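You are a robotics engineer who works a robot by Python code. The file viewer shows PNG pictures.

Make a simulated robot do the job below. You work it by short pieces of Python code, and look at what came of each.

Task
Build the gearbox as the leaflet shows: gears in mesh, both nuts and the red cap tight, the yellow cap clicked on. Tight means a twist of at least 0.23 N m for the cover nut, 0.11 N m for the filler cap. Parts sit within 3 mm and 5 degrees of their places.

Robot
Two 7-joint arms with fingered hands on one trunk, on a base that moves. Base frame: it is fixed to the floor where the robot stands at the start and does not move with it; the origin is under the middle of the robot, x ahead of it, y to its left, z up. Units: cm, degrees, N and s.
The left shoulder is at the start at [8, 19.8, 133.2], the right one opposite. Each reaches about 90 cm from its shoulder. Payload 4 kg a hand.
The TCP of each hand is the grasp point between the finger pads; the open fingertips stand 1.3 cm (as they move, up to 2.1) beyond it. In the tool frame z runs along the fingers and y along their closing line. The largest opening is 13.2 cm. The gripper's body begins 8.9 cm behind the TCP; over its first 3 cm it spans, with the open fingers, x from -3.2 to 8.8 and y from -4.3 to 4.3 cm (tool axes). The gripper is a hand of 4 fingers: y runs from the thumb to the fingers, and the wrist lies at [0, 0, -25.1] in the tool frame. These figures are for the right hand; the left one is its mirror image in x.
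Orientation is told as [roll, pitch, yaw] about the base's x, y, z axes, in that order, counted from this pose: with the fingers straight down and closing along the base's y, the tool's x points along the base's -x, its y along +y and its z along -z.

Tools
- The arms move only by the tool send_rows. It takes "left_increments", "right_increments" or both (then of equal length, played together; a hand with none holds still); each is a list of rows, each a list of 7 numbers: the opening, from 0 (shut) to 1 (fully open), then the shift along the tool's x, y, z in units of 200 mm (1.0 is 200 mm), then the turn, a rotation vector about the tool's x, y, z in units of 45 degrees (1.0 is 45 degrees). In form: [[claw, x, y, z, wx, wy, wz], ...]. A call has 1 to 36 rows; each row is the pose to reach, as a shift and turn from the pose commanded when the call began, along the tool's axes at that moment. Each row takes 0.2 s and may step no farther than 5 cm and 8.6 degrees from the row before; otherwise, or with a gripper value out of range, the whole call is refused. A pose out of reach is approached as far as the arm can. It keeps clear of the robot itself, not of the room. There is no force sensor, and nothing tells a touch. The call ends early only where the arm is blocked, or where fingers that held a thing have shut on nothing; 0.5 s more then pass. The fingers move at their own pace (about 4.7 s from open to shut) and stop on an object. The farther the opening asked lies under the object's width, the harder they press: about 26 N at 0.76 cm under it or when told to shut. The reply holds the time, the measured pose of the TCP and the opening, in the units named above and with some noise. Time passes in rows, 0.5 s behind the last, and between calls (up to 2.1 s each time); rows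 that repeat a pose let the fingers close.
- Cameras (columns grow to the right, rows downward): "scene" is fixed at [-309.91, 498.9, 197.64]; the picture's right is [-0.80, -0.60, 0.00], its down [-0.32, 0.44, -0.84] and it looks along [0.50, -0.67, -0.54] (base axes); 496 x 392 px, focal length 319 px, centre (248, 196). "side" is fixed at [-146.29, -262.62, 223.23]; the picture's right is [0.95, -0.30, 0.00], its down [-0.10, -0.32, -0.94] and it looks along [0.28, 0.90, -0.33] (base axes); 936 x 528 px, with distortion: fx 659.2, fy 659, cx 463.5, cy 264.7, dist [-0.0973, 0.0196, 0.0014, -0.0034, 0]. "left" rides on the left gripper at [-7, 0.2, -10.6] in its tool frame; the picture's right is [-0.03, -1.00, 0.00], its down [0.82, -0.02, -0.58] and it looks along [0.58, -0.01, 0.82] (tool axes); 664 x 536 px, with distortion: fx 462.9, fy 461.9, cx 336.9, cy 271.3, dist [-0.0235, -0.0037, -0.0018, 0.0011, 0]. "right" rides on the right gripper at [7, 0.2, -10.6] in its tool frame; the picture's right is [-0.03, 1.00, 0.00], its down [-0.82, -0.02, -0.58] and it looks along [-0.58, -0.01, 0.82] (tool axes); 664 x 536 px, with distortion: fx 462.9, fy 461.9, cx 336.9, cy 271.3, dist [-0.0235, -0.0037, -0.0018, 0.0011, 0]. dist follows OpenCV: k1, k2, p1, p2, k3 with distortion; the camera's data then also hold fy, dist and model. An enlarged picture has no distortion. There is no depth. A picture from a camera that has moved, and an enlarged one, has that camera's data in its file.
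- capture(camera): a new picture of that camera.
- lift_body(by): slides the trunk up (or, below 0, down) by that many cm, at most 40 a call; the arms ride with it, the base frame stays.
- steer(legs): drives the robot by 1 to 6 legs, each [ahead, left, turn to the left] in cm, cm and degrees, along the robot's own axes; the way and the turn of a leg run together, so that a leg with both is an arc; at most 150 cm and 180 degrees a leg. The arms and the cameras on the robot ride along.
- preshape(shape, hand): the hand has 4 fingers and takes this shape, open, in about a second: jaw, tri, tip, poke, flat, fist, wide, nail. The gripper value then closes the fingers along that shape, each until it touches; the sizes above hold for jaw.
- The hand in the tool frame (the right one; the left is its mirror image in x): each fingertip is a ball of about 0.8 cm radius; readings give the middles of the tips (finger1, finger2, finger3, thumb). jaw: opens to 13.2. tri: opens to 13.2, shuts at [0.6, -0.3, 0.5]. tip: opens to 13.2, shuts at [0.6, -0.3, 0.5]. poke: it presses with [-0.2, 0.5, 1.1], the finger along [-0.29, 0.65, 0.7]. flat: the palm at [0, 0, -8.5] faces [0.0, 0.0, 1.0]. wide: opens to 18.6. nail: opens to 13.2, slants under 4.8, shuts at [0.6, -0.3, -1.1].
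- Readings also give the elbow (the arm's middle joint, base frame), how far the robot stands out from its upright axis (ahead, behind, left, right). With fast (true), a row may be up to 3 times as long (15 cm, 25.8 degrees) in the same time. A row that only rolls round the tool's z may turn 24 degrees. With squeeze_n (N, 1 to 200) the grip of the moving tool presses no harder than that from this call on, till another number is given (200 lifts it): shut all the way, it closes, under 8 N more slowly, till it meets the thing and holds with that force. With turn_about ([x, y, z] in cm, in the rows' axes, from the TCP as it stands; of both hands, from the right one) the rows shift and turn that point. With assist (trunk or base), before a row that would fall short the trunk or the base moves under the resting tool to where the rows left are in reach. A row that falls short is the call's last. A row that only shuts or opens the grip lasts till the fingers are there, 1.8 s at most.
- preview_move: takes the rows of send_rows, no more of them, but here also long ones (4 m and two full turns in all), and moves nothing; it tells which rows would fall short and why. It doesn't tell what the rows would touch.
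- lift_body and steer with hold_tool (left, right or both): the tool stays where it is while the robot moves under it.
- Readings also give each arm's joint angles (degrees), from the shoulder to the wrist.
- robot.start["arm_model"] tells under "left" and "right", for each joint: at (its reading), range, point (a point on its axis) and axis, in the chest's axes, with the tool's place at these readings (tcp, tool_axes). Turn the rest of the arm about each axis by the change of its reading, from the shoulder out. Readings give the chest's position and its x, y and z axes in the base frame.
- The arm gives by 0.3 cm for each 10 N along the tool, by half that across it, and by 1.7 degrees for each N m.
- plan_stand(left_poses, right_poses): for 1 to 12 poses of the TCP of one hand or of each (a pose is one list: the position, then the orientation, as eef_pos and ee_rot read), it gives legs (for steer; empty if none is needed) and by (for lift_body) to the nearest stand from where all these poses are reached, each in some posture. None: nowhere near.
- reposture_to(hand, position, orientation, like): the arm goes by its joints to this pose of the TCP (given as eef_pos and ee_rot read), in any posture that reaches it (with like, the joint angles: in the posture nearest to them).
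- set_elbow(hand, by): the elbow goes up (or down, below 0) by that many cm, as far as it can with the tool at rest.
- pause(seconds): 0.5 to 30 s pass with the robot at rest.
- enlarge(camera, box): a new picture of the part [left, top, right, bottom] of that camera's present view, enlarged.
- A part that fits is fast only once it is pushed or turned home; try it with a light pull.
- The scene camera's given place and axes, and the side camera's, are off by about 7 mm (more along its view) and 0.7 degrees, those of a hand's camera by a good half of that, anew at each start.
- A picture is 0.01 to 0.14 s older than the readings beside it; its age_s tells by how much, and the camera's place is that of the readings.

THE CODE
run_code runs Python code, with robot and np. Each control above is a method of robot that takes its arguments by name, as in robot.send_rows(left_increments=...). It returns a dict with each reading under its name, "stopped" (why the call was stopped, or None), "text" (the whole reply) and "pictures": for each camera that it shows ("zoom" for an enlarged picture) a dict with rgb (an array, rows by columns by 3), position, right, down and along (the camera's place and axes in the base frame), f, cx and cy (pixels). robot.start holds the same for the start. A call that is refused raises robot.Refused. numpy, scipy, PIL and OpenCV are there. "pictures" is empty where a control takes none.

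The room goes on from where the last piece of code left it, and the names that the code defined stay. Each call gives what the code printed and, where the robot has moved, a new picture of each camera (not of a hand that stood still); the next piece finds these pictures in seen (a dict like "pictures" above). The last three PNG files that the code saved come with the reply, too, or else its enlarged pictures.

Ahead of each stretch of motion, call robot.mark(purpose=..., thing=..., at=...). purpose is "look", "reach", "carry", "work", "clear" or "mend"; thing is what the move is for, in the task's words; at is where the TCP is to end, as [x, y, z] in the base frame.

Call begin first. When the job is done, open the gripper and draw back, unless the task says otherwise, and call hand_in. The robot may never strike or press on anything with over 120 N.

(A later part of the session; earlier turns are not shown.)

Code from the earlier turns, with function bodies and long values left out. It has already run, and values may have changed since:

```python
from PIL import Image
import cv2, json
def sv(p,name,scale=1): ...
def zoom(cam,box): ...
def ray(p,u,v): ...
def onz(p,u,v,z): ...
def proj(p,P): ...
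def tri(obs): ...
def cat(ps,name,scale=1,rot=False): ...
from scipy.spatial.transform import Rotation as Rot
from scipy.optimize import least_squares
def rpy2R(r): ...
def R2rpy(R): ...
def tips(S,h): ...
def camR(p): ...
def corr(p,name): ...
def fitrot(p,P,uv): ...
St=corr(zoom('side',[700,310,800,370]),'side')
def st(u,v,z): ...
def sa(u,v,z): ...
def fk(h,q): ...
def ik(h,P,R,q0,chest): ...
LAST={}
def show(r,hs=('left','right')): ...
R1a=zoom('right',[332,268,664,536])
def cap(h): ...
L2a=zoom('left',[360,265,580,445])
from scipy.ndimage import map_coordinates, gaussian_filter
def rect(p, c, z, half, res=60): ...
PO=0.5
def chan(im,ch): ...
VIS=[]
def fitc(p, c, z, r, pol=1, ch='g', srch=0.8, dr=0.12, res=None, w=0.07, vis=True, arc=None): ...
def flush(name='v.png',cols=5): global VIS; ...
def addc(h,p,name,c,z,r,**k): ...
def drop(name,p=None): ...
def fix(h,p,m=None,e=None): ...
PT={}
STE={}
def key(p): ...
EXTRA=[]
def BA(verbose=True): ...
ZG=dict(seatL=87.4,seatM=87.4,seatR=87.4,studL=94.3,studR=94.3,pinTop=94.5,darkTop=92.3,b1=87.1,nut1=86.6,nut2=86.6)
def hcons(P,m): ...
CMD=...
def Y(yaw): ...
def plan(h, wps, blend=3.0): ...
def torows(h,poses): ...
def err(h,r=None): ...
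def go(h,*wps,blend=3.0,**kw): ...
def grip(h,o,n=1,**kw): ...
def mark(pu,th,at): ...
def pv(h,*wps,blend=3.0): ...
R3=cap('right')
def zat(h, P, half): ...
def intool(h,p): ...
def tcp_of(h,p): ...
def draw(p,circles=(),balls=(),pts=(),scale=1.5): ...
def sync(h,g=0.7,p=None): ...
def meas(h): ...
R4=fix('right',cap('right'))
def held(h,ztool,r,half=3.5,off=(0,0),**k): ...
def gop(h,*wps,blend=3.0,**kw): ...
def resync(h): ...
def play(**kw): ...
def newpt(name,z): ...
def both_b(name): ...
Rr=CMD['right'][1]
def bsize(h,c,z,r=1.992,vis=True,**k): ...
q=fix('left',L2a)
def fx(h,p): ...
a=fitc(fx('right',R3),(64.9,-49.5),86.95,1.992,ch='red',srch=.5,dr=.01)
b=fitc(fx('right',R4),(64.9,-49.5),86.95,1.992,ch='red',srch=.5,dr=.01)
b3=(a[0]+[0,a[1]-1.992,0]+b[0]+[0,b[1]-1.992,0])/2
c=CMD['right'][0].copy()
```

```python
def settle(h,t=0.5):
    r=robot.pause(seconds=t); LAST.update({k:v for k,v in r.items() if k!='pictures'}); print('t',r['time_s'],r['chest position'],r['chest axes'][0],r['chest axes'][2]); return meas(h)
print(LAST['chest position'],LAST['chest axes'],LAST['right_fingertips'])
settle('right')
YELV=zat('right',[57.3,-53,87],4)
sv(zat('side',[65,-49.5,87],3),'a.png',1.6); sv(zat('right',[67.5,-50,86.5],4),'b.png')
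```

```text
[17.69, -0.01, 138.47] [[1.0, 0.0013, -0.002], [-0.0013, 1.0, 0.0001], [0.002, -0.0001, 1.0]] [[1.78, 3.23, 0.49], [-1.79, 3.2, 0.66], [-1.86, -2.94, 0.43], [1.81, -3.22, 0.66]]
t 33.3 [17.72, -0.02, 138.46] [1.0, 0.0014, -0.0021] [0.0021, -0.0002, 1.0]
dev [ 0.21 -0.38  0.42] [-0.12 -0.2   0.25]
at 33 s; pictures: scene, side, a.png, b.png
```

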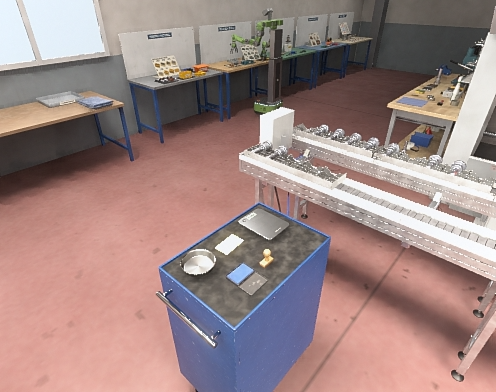

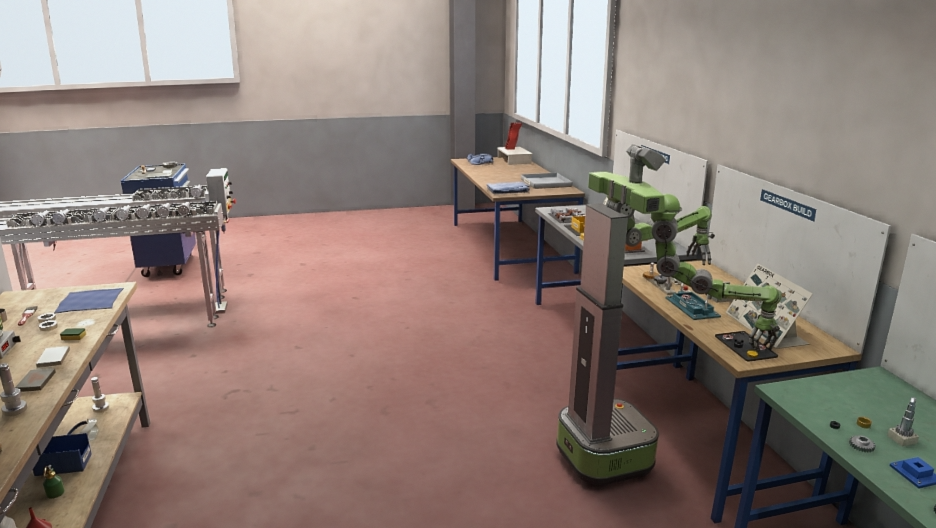

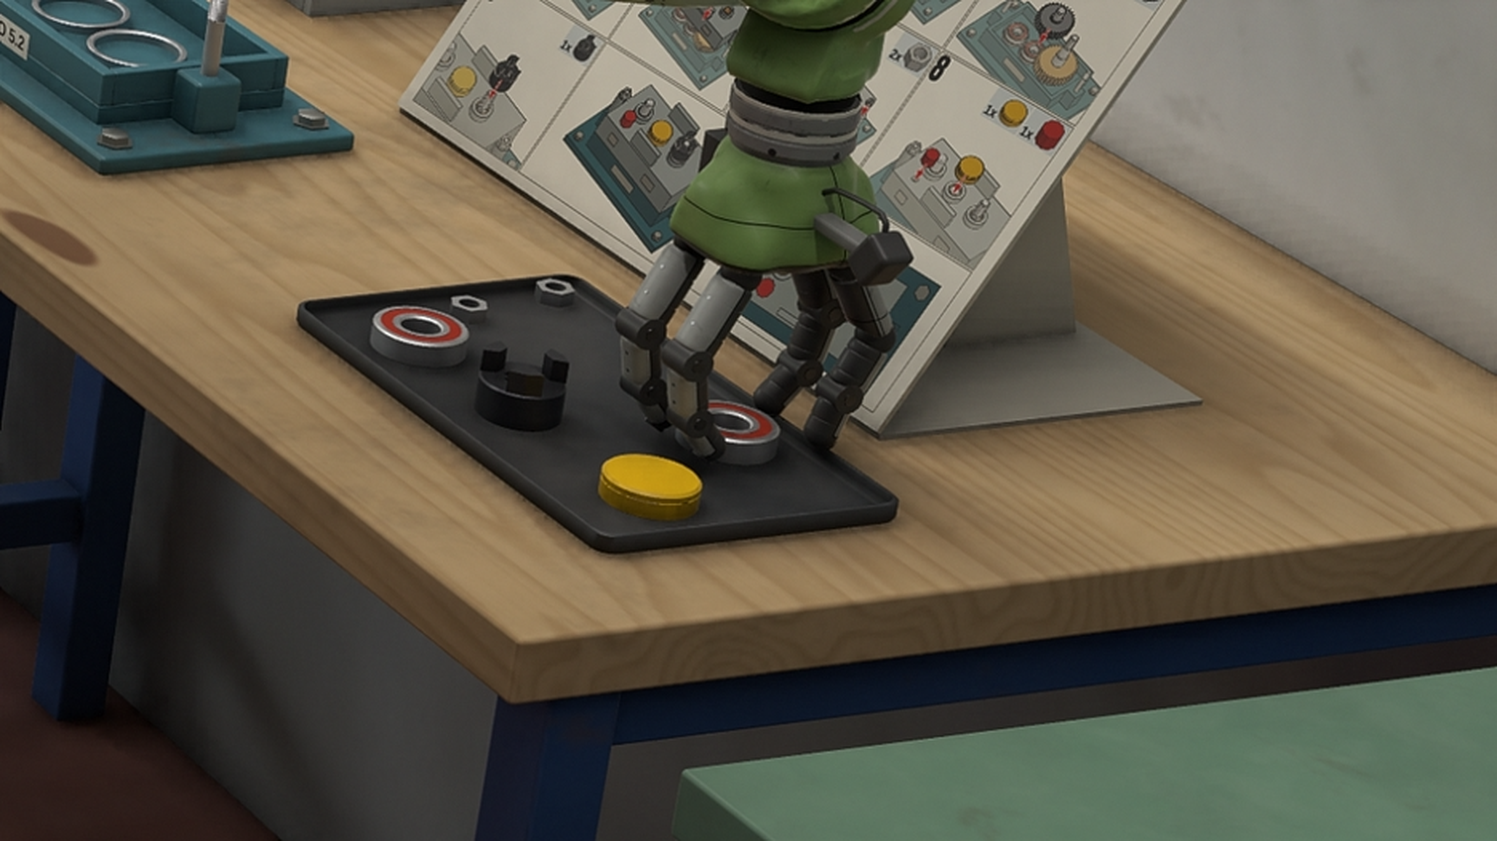

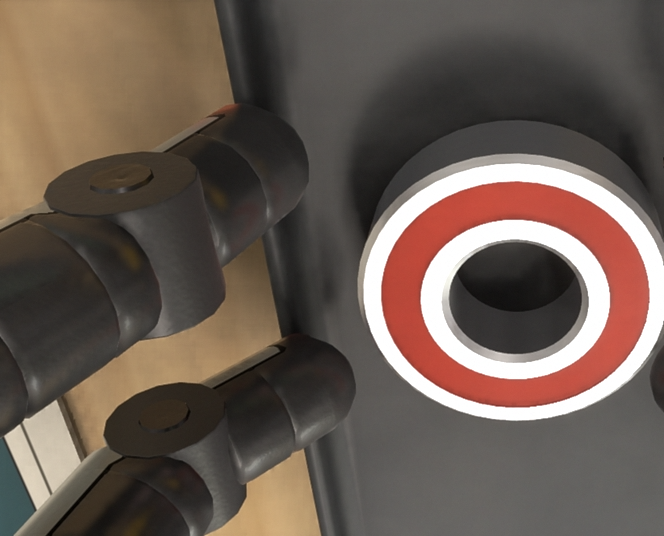

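```python
c=CMD['right'][0].copy()
go('right',(c+[-.25,.25,0],None,4.2,.2),blend=1)
meas('right'); print(LAST['right_fingertips']); held('right',0.05,1.992,ch='red',dr=.08); VIS.clear()
Image.new('RGB',(8,8)).save('n.png')
```

```text
STOPPED time_s: 34.8
left_eef_pos: [79.43, 21.75, 104.76]
left_ee_rot: [0.0, 0.0, 0.0]
left_width: 13.2
left_shape: jaw
left_fingertips: [[-1.81, 7.38, 0.5], [1.81, 7.47, 0.5], [1.84, -7.46, 0.46], [-1.84, -7.46, 0.47]]
left_joint angles: [2.1, 23.0, 61.4, 21.8, 50.2, -134.7, 138.0]
left_elbow: [48.61, 20.67, 124.66]
right_eef_pos: [64.78, -49.7, 87.39]
right_ee_rot: [-0.4, 0.1, 85.2]
right_width: 4.17
right_shape: jaw
right_fingertips: [[1.84, 2.89, 0.59], [-1.77, 2.95, 0.59], [-1.79, -2.8, 0.47], [1.81, -3.0, 0.57]]
right_joint angles: [37.6, 9.3, 45.1, 38.0, 143.5, 112.2, -69.4]
right_elbow: [39.98, -30.94, 114.91]
right joints allow a turn about the tool's z of: [240.0, -110.0]
trunk travel left (down, up): [-79.4, 4.6]
robot x, y, heading: [17.53, -0.13, 0.0]
stands out: [71.6, 27.5, 30.1, 59.3]
chest position: [17.71, -0.01, 138.45]
chest axes: [[1.0, 0.0015, -0.0021], [-0.0015, 1.0, 0.0001], [0.0021, -0.0001, 1.0]]
stopped in row 3 (right hand): the held thing left the tool; the commanded pose is now the measured one
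t=34.8 n=3 right at [64.78, -49.7, 87.39] [-0.4, 0.1, 85.2] err [ 0.12 -0.45  0.39] [-0.13 -0.39  0.2 ] w 4.17 q [37.6, 9.3, 45.1, 38.0, 143.5, 112.2, -69.4]
Traceback (most recent call last):
  File "code40", line 3, in <module>
    go('right',(c+[-.25,.25,0],None,4.2,.2),blend=1)
    ~~^^^^^^^^^^^^^^^^^^^^^^^^^^^^^^^^^^^^^^^^^^^^^^
  File "code15", line 103, in go
    def go(h,*wps,blend=3.0,**kw): return play(**{h:plan(h,wps,blend)},**kw)
                                          ~~~~^^^^^^^^^^^^^^^^^^^^^^^^^^^^^^
  File "code25", line 11, in play
    raise Exception('stopped: '+str(r['stopped']))
Exception: stopped: stopped in row 3 (right hand): the held thing left the tool; the commanded pose is now the measured one
at 35 s; pictures: scene, right, side
```

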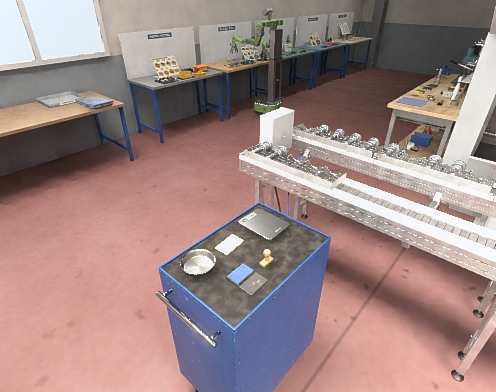

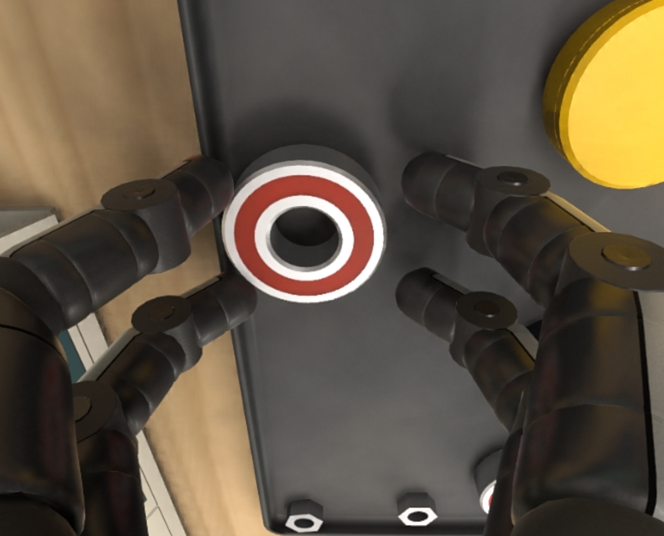

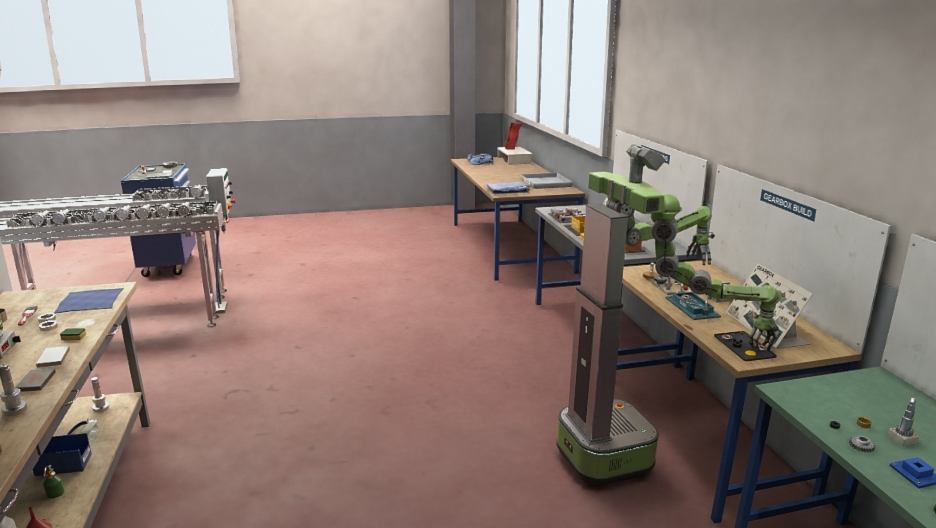

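```python
bsize('right',(65.3,-50),86.95)
q=fix('right',cap('right')); print(onz(q,178,0,86.1),onz(q,195,0,86.1),onz(q,245,400,86.1),onz(q,252,400,86.1))
print(fitc(zat('right',[56.7,-53,87],4),(56.7,-53),87,2.2,ch='yel',srch=1))
flush(); sv(zat('side',[65,-49.5,87],3),'a.png',1.6); print(CMD['right'][0],R2rpy(CMD['right'][1]))
```

```text
by size [ 65.25 -49.82  86.89] 1.0 on axis [ 65.21 -49.98  87.16]
[ 67.34 -56.    86.1 ] [ 66.95 -55.96  86.1 ] [ 68.79 -42.26  86.1 ] [ 68.51 -42.23  86.1 ]
(array([ 56.37, -52.86,  87.  ]), np.float64(2.2644446528692974), np.float64(0.5))
[ 64.76 -49.69  87.46] [-0.35  0.14 85.16]
at 35 s; pictures: v.png, a.png
```

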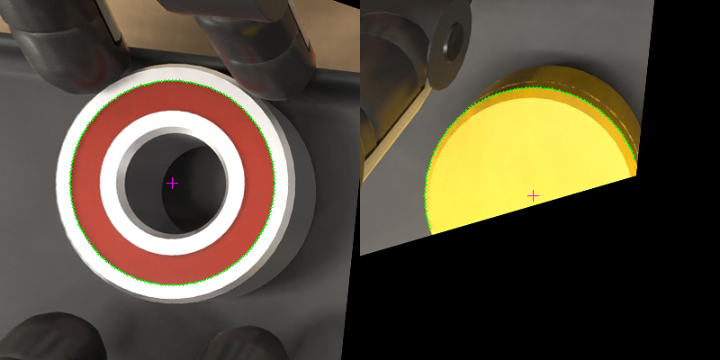

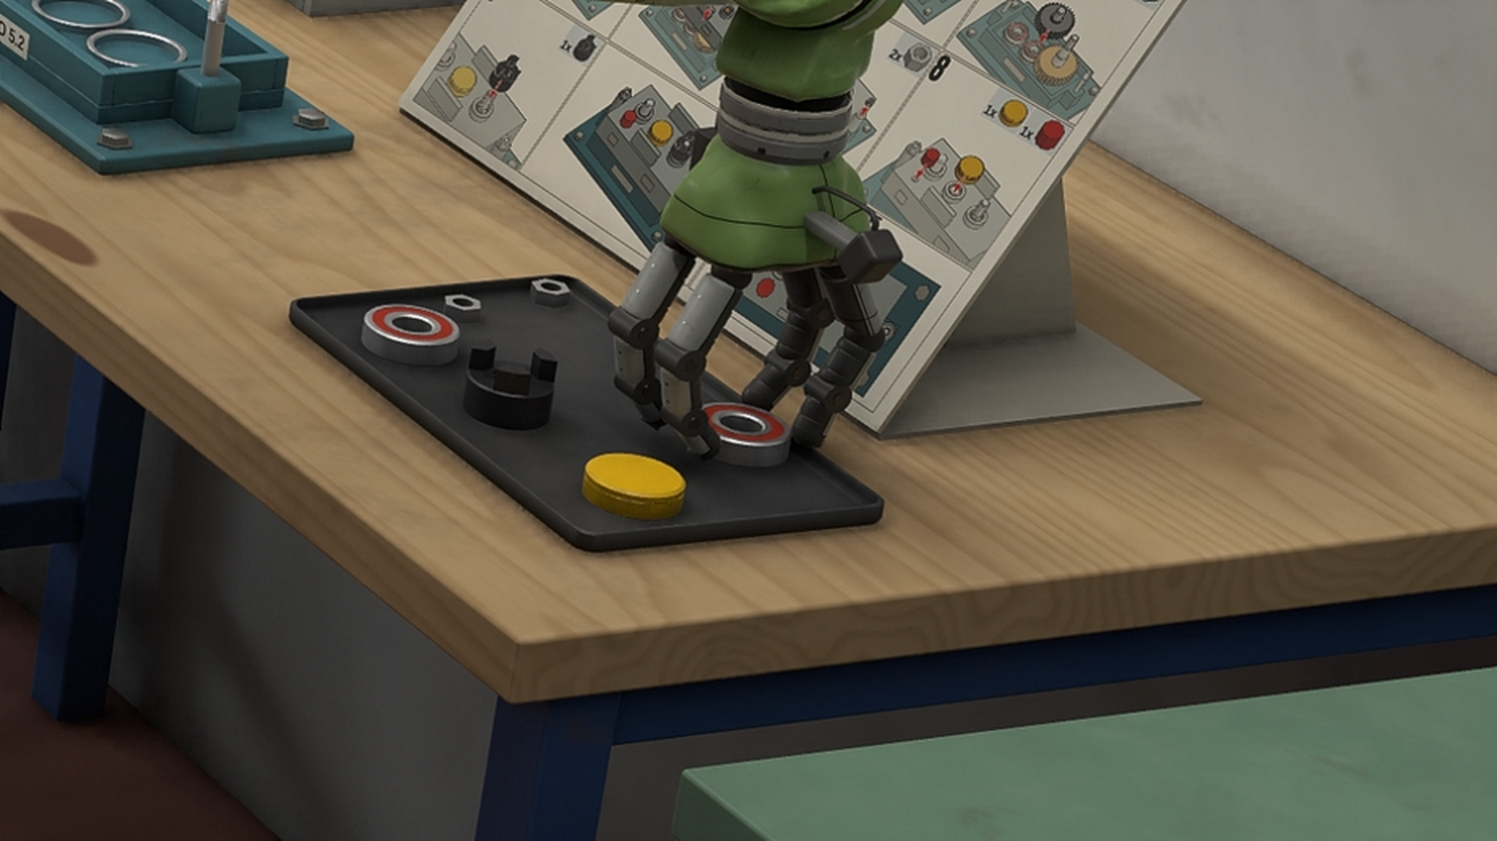

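```python
c=CMD['right'][0].copy()
mark('mend','bearing',[63.4,-49.7,87.0])
go('right',([c[0],c[1]-.05,c[2]+.13],85,4.2,.15),([64.0,-49.72,c[2]+.1],None,None,.45),([63.4,-49.65,87.3],None,None,.45),([63.4,-49.65,87.0],None,None,.3),blend=1)
meas('right'); print(LAST['right_fingertips']); held('right',0.05,1.992,ch='red',dr=.08); flush()
```

```text
t=36.5 n=6 right at [63.45, -49.79, 87.32] [-0.2, 0.3, 84.7] err [ 0.05 -0.14  0.32] [-0.32 -0.17 -0.3 ] w 4.22 q [38.4, 6.4, 46.8, 39.6, 142.8, 113.0, -70.3]
dev [ 0.04 -0.17  0.46] [-0.37 -0.18 -0.26]
[[1.79, 2.95, 0.53], [-1.82, 3.03, 0.51], [-1.75, -2.6, 0.51], [1.86, -2.79, 0.48]]
in tool (by z) [ 0.41 -0.22  0.05] r 1.91 1.0 (by size) [ 0.13 -0.26  0.51]
at 37 s; pictures: scene, right, side, v.png
```

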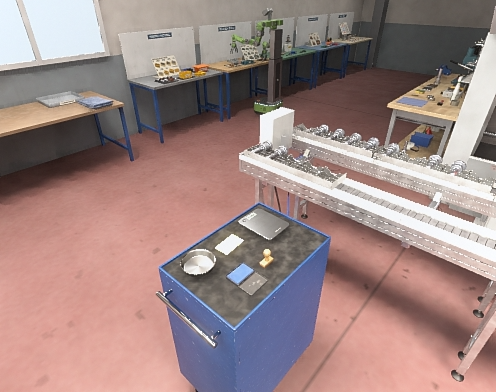

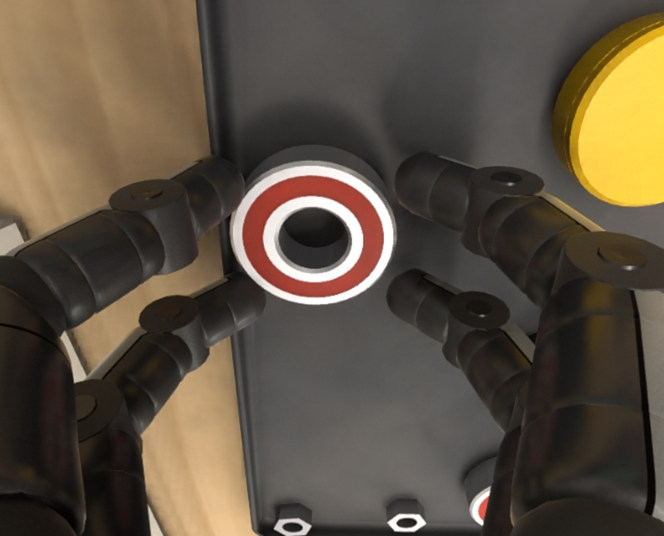

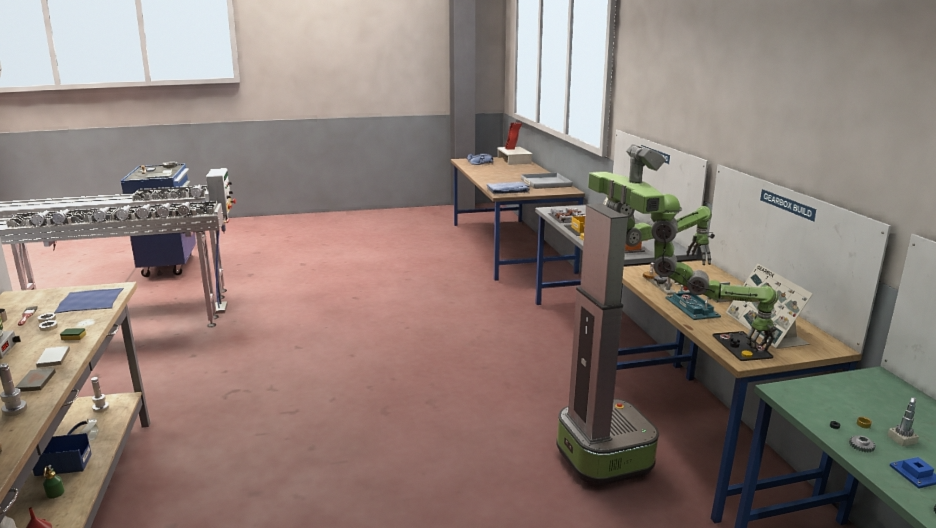

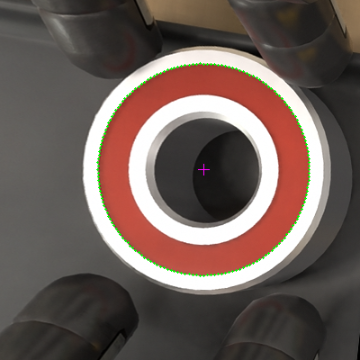

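```python
c=CMD['right'][0].copy()
mark('mend','bearing',[63.2,-49.9,87.0])
pl=plan('right',[([c[0],c[1]-.1,88.2],None,4.2,.6),([63.25,-49.9,88.8],None,5.4,.6)],blend=1)
def roll(P,R,deg,o,step=20):
    n=int(np.ceil(abs(deg)/step))+1; s=np.r_[0.5,np.ones(max(n-2,0)),0.5][:max(n,2)]; s=np.cumsum(s)/s.sum()
    return [(np.array(P),R@Rot.from_rotvec([0,0,np.radians(deg*k)]).as_matrix(),o) for k in s]
pl+=roll(pl[-1][0],pl[-1][1],95,5.4)
play(right=pl); meas('right')
b3=bsize('right',(63.7,-49.9),86.95); flush()
```

```text
t=39.7 n=10 right at [63.17, -49.83, 88.81] [0.2, 0.2, -10.2] err [-0.08  0.07  0.01] [ 0.23  0.16 -0.2 ] w 5.45 q [38.7, 9.1, 38.0, 51.3, 138.0, 122.1, 19.4]
dev [-0.07  0.08  0.04] [ 0.22  0.18 -0.14]
by size [ 63.63 -49.97  87.01] 1.0 on axis [ 63.68 -49.98  86.93]
at 40 s; pictures: scene, right, side, v.png
```

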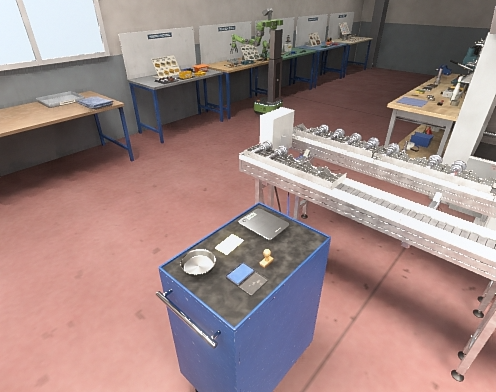

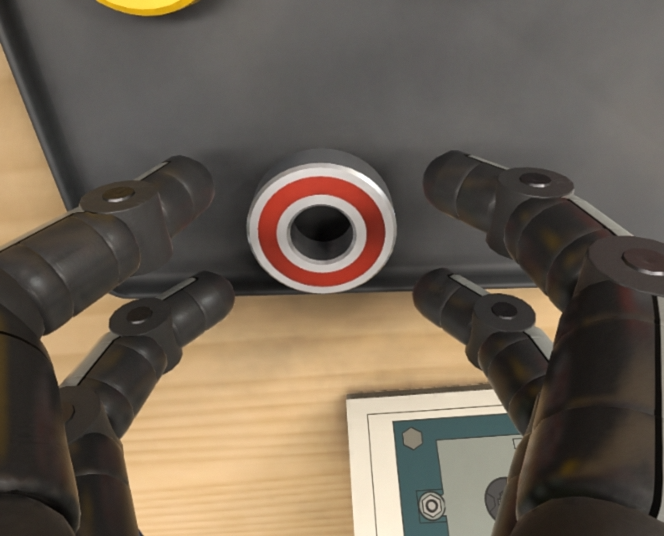

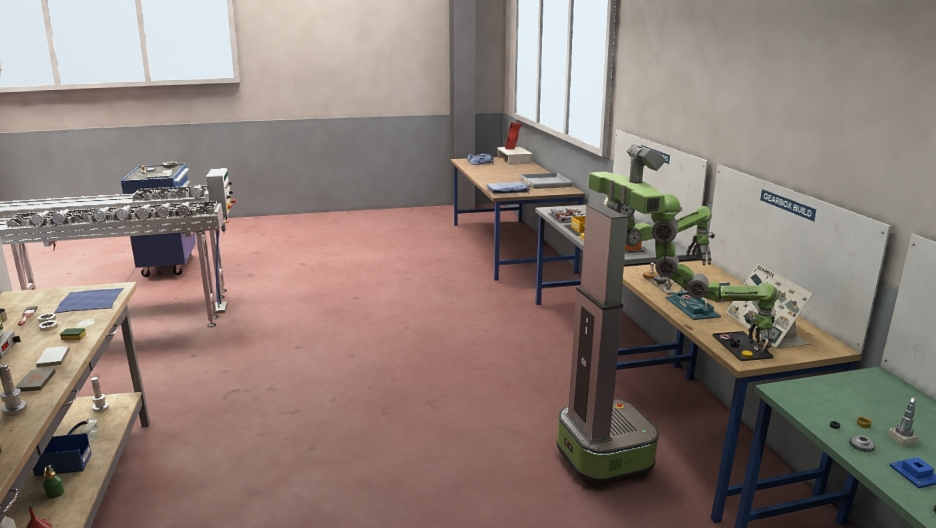

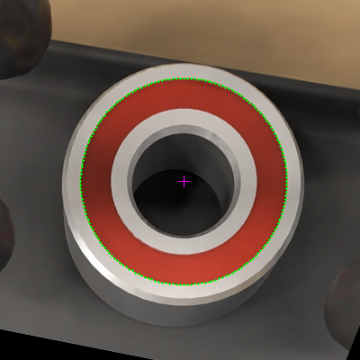

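```python
mark('reach','bearing',[63.2,-49.9,87.0])
go('right',([63.25,-49.95,86.97],None,5.4,.7),blend=1.5)
d,w=meas('right')
if d[2]<.2:
    grip('right',2.6,2); meas('right'); HB=held('right',0.05,1.992,ch='red',dr=.08); flush()
```

```text
t=40.8 n=4 right at [63.31, -49.97, 86.82] [0.2, 0.3, -10.2] err [ 0.06 -0.02 -0.15] [ 0.25  0.26 -0.2 ] w 5.45 q [38.8, 10.4, 34.9, 50.5, 140.2, 118.2, 21.5]
dev [ 0.04  0.01 -0.02] [ 0.24  0.27 -0.15]
t=42.2 n=2 right at [63.29, -49.96, 86.77] [0.2, 0.2, -10.2] err [ 0.04 -0.01 -0.2 ] [ 0.23  0.16 -0.2 ] w 3.32 q [38.8, 10.3, 34.9, 50.6, 140.3, 118.1, 21.6]
tips [[1.75, 2.01, 0.38], [-1.77, 2.35, 0.35], [-1.82, -2.45, 0.45], [1.88, -2.12, 0.36]]
dev [ 0.03  0.03 -0.07] [ 0.24  0.2  -0.15]
in tool (by z) [-0.18 -0.1   0.05] r 2.001 1.0 (by size) [-0.15 -0.1   0.  ]
at 42 s; pictures: scene, right, side, v.png
```

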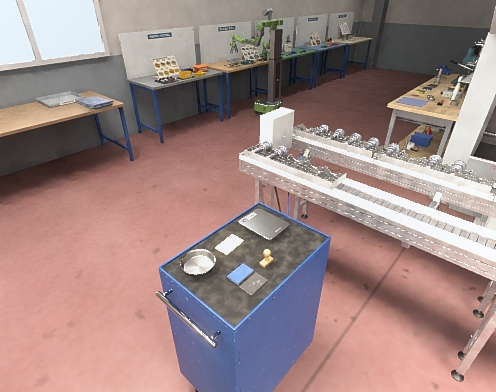

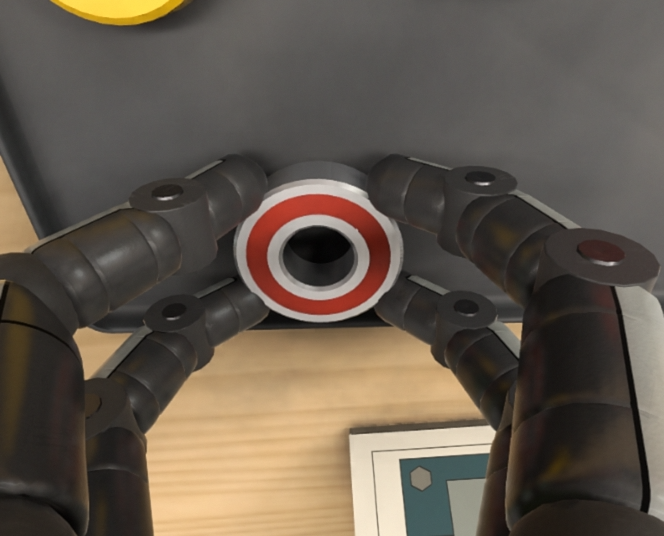

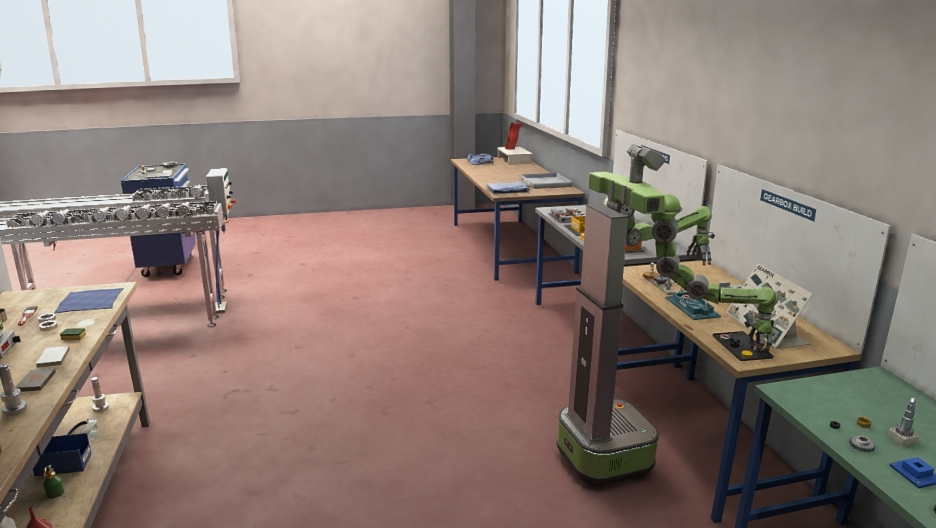

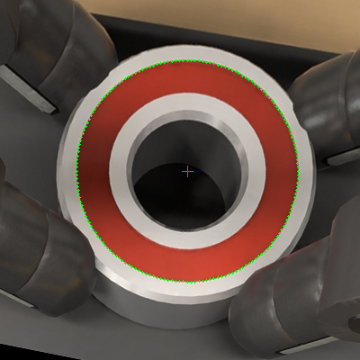

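```python
def adj(h,d=None,w=None):
    if d is not None: CMD[h][0]=CMD[h][0]+d
    if w is not None: CMD[h][1]=Rot.from_rotvec(np.radians(w)).as_matrix()@CMD[h][1]
adj('right',w=np.array([.2,.17,-.13]))
c=CMD['right'][0].copy(); s=PT['seatM']; t=s-Y(85)@np.array([-.1,-.08,0])
mark('carry','bearing',[t[0],t[1],89.4])
gop('right',(c+[0,0,3.5],None,None,1.6),([64,-18,97.8],70),([t[0],t[1]-3,97.5],85),([t[0],t[1],93.5],85,None,3),([t[0],t[1],90.2],85,None,1.4))
meas('right'); HB=held('right',0.0,1.992,ch='red',dr=.08)
p=cap('right'); P_,R_=tcp_of('right',p); print('bearing',P_+R_@HB[1])
print(fitc(zat('right',PT['seatR'],4),PT['seatR'],88.14,2.73,ch='r',srch=.4,dr=.02),PT['seatR'],s)
q=zat('right',s,4); cat([draw(q,circles=[(s,2.73),(PT['seatR'],2.73)])],'a.png'); flush()
```

```text
t=47.7 n=22 right at [64.35, 3.62, 90.01] [0.1, 0.3, 85.1] err [-0.03  0.07 -0.19] [-0.29  0.13  0.1 ] w 3.28 q [-31.0, 0.1, 45.2, 55.8, 135.2, 126.4, -8.8]
dev [-0.01  0.09 -0.22] [-0.21  0.15  0.09]
in tool (by z) [-0.17 -0.12 -0.  ] r 1.997 1.0 (by size) [-0.16 -0.12 -0.03]
bearing [64.53  3.8  89.97]
(array([63.97, -2.25, 88.14]), np.float64(2.6979853002559477), np.float64(0.47)) [63.95 -2.3  88.14] [64.47  3.64 88.14]
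at 48 s; pictures: scene, right, side, a.png, v.png
```

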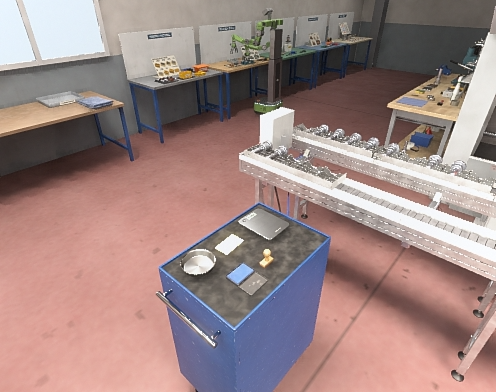

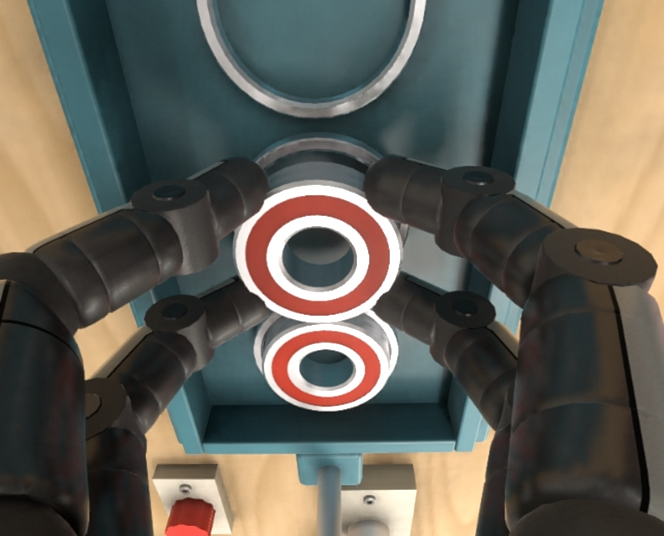

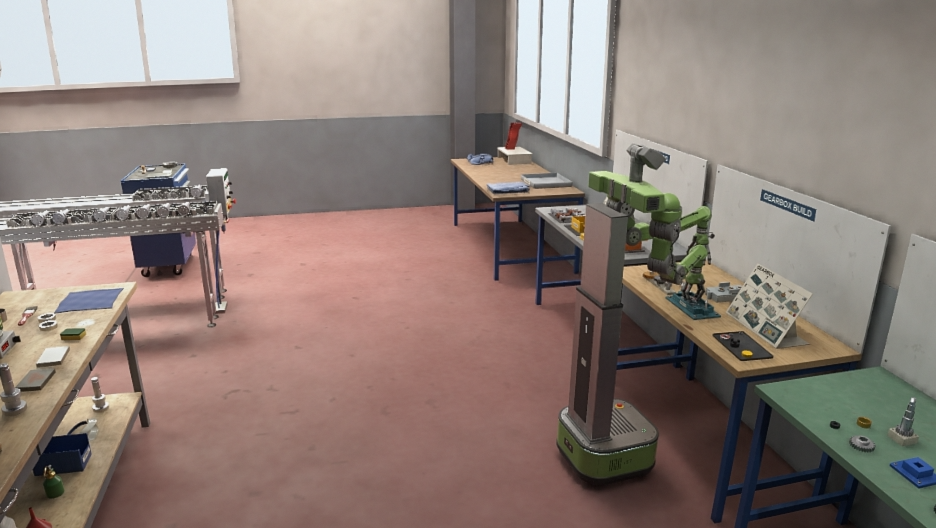

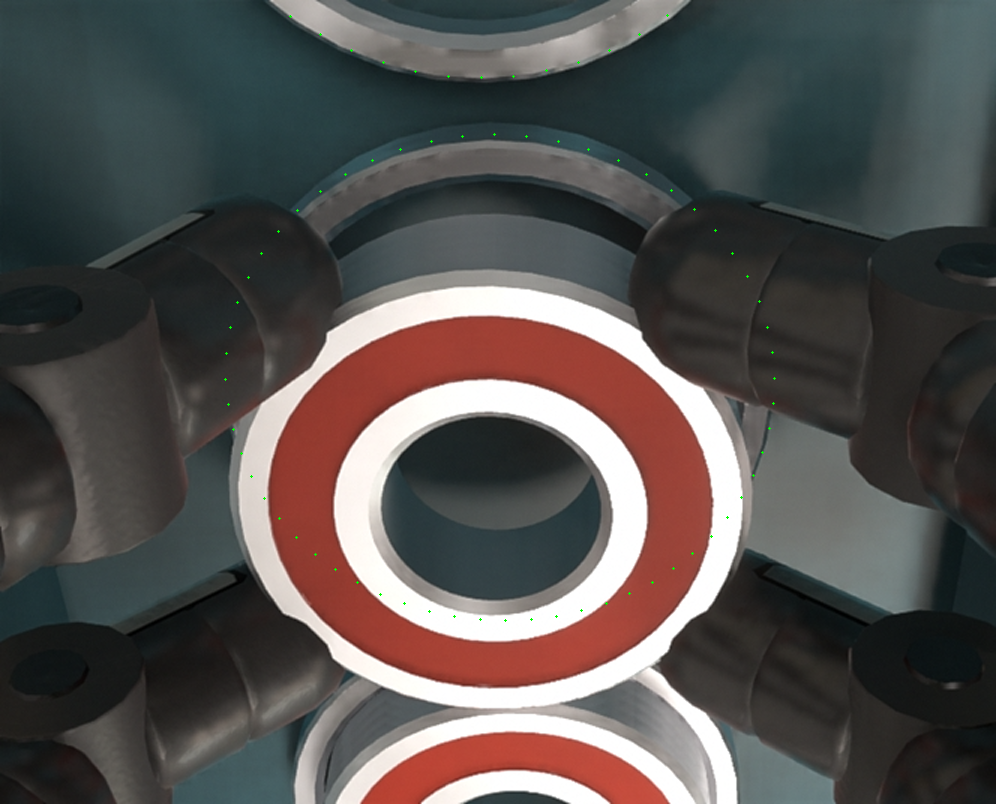

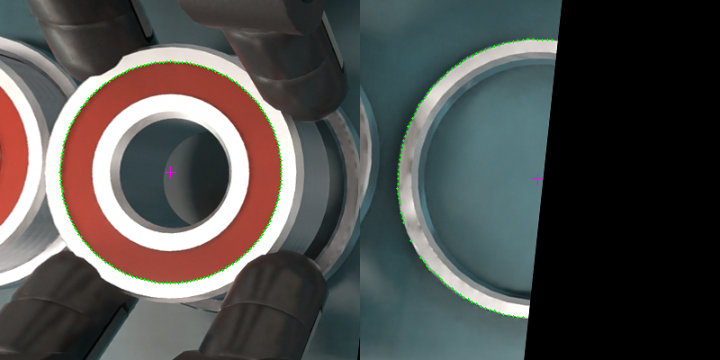

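```python
adj('right',d=np.array([-.01,.08,-.2]),w=np.array([-.15,.1,.07]))
c=CMD['right'][0].copy(); t=c+[-.06,-.1,0]; t[2]=89.33
pl=plan('right',[(t,85,None,.3)],blend=1); pl+=[(t,Y(85),2.6)]+[(t,Y(85),4.3)]*2
play(right=pl); meas('right')
bsize('right',PT['seatM'],89); 
addc('right',zat('right',PT['seatR'],4),'seatR',PT['seatR'],88.14,2.73,ch='r',srch=.4,dr=.02); flush()
S5=zat('side',[59,-42,86.5],9); sv(S5,'a.png',1.6)
for n,c0 in (('b1',(56.5,-35.4)),): print(fitc(S5,c0,86.95,1.99,ch='red',srch=2.5,dr=.03), fitc(St,(56.8,-35.8),86.95,1.99,ch='red',srch=2.5,dr=.03))
VIS.clear()
```

```text
t=50.2 n=6 right at [64.14, 3.61, 89.22] [0.1, 0.3, 85.1] err [-0.17  0.08 -0.11] [-0.29  0.13  0.1 ] w 4.09 q [-31.1, 0.2, 44.1, 56.0, 136.1, 125.0, -7.9]
dev [-0.12  0.04 -0.1 ] [-0.24  0.14  0.12]
by size [64.56  3.51 89.63] 0.46 on axis [64.58  3.62 89.46]
seatR [63.96 -2.34 88.14] 2.71 0.52
(array([ 55.94, -35.12,  86.95]), np.float64(1.9746113210473364), np.float64(0.76)) (array([ 56.89, -35.9 ,  86.95]), np.float64(1.965258796734614), np.float64(0.83))
at 50 s; pictures: scene, right, side, v.png, a.png
```

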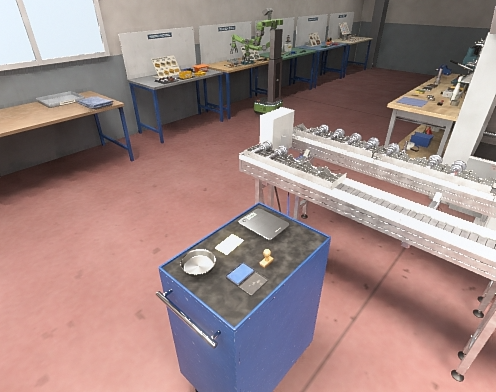

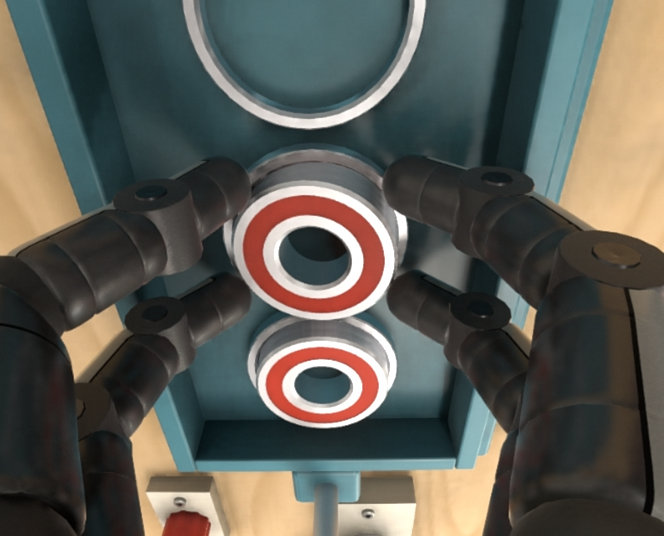

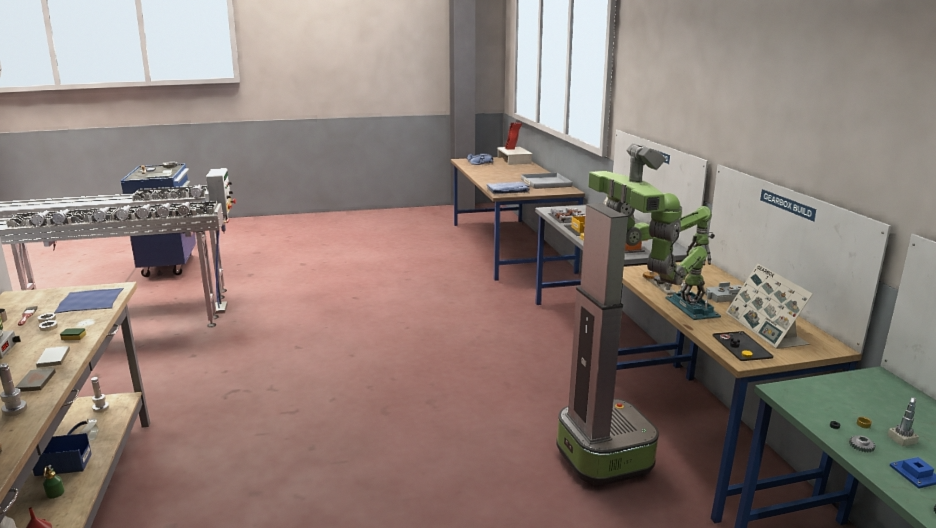

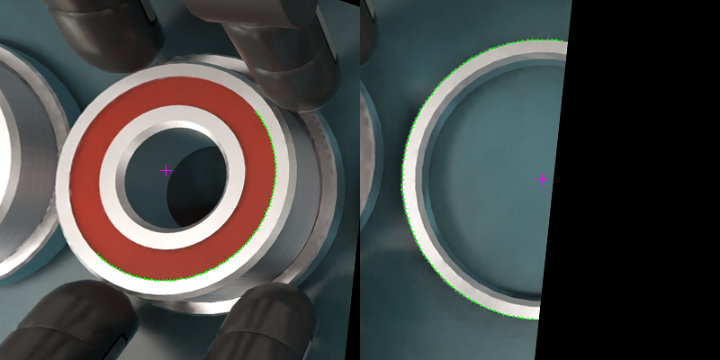

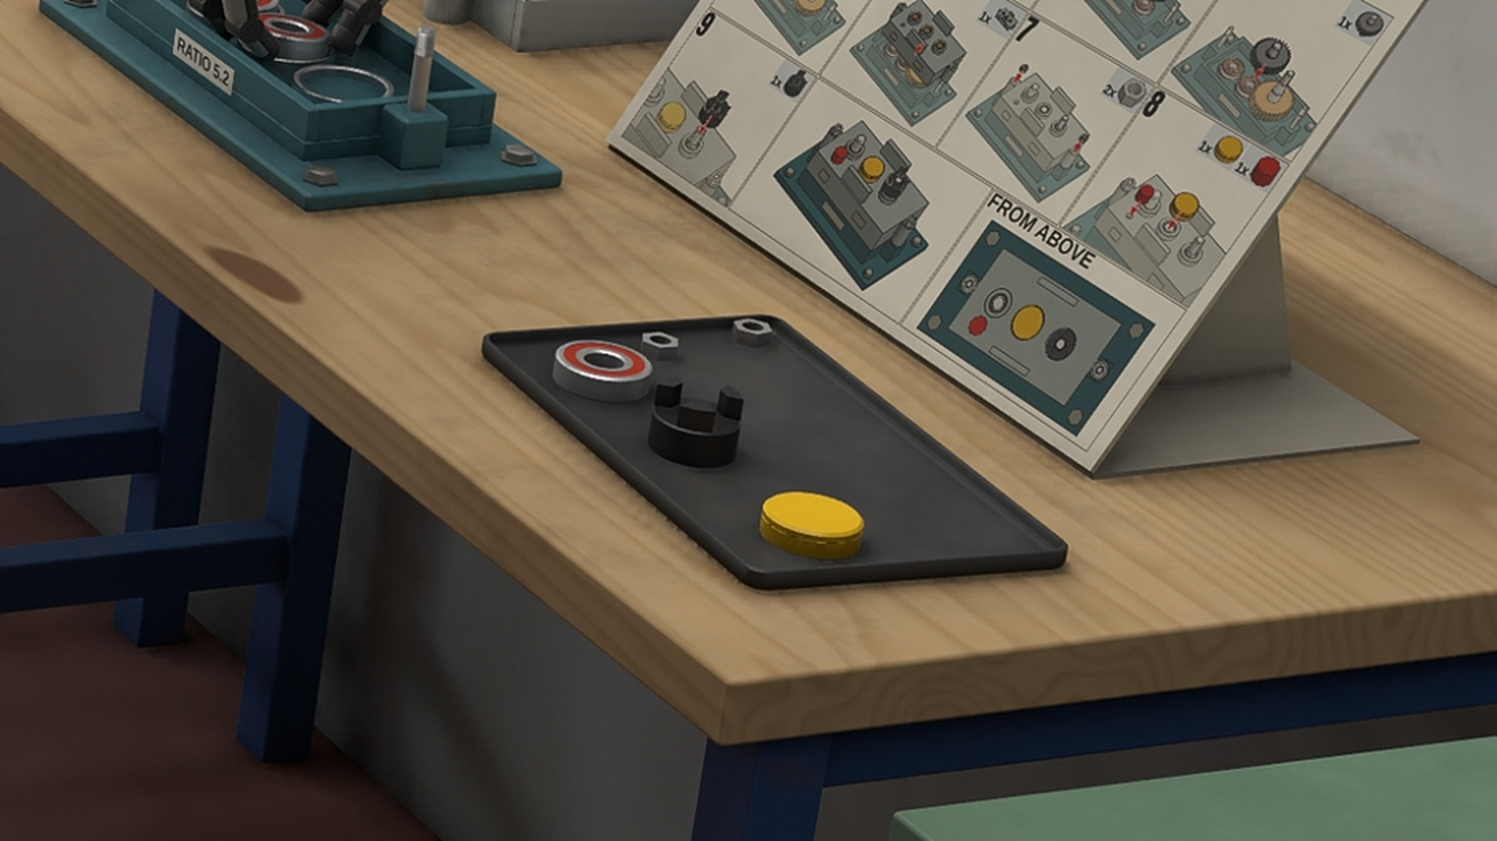

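```python
print(LAST['right_fingertips'])
def fit3d(qs,c,z,r=1.992,ch='red',r2=None):
    x=np.array([c[0],c[1],z,0,0.]); th=np.radians(np.arange(0,360,3.))
    def ring(x,rr): return x[:3]+Rot.from_rotvec(np.radians([x[3],x[4],0])).apply(rr*np.stack([np.cos(th),np.sin(th),0*th],1))
    for wv in (.35,.2,.08):
        E=[]
        for q in qs:
            g=gaussian_filter(chan(q['rgb'],ch),1.0); ts=np.arange(-wv,wv,.005)
            V=np.array([map_coordinates(g,(proj(q,ring(x,r+t))-PO).T[::-1],order=1) for t in ts]); G=-np.gradient(gaussian_filter(V,(2,0)),axis=0); j=G.argmax(0); gm=G.max(0); ok=(gm>.45*np.percentile(gm,80))&(j>0)&(j<len(ts)-1)
            P=x[:3]+(ring(x,r)-x[:3])*((r+ts[j])/r)[:,None]; D=(P-q['position'])[ok]; E.append((q['position'],D))
        def f(x):
            n=Rot.from_rotvec(np.radians([x[3],x[4],0])).apply([0,0,1])
            return np.concatenate([np.linalg.norm(o+D*(np.dot(x[:3]-o,n)/(D@n))[:,None]-x[:3],axis=1)-r for o,D in E])
        s_=least_squares(f,x,loss='cauchy',f_scale=.03); x=s_.x
    n=Rot.from_rotvec(np.radians([x[3],x[4],0])).apply([0,0,1]); print('centre',x[:3],'tilt',x[3:],'normal',n,'rms',np.median(abs(s_.fun)).round(3)); return x
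a=zat('right',[64.5,3.7,89.3],3.6); b=zat('left',[64.5,3.7,89.3],4)
fit3d([a],(64.55,3.7),89.3); fit3d([zat('right',[65,9.1,89],3.6)],PT['seatL'],89.0)
cat([a,b],'a.png')
```

```text
[[1.86, 2.38, 0.4], [-1.71, 2.64, 0.46], [-1.82, -2.96, 0.46], [1.92, -2.55, 0.37]]
centre [64.52  3.68 89.18] tilt [-1.47  6.85] normal [0.12 0.03 0.99] rms 0.0
centre [64.95  9.25 88.92] tilt [-0.05  0.04] normal [0. 0. 1.] rms 0.0
at 50 s; pictures: a.png
```

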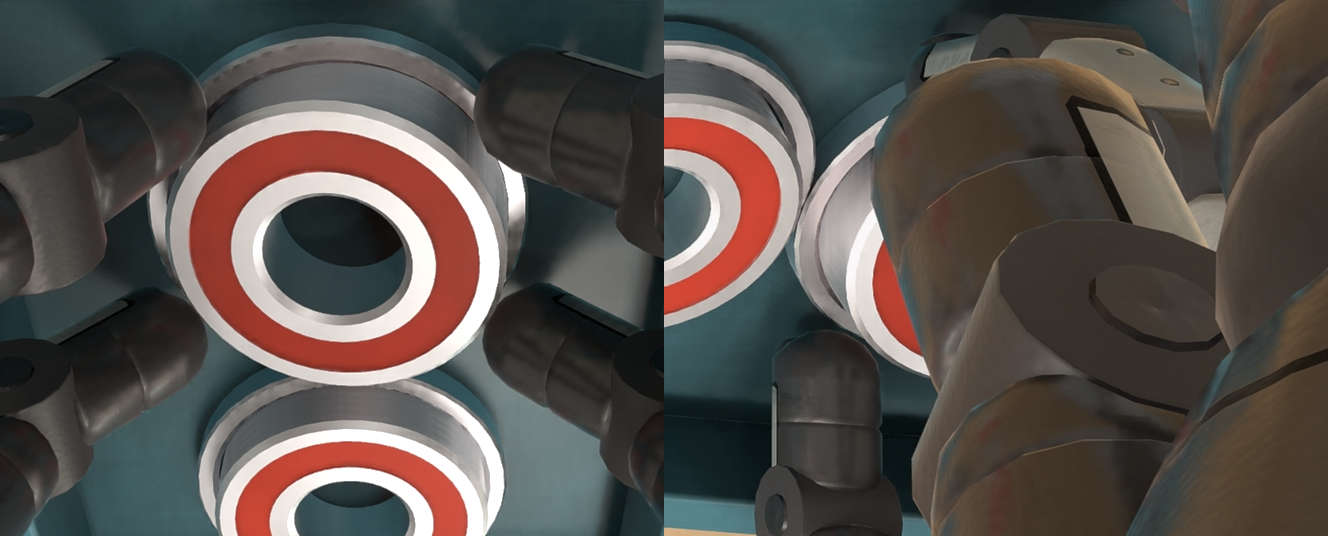

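```python
c=CMD['right'][0].copy()
mark('clear','bearing',c+[0,0,.3])
play(right=[(c+[0,0,.25],Y(85),5.0)]*2); meas('right'); print(LAST['right_fingertips'])
a=zat('right',[64.5,3.7,89.3],3.6); fit3d([a],(64.5,3.7),89.05); sv(a,'a.png')
```

```text
t=51.1 n=2 right at [64.25, 3.43, 89.45] [0.0, 0.3, 85.1] err [-0.06 -0.1  -0.13] [-0.3   0.03  0.1 ] w 5.03 q [-31.0, -0.1, 44.6, 56.1, 135.7, 125.5, -8.2]
dev [-0.1  -0.05 -0.11] [-0.25  0.09  0.09]
[[1.78, 3.32, 0.51], [-1.81, 3.24, 0.43], [-1.79, -3.2, 0.52], [1.82, -3.21, 0.52]]
centre [64.43  3.76 88.89] tilt [-0.04  0.09] normal [0. 0. 1.] rms 0.0
at 51 s; pictures: scene, right, side, a.png
```

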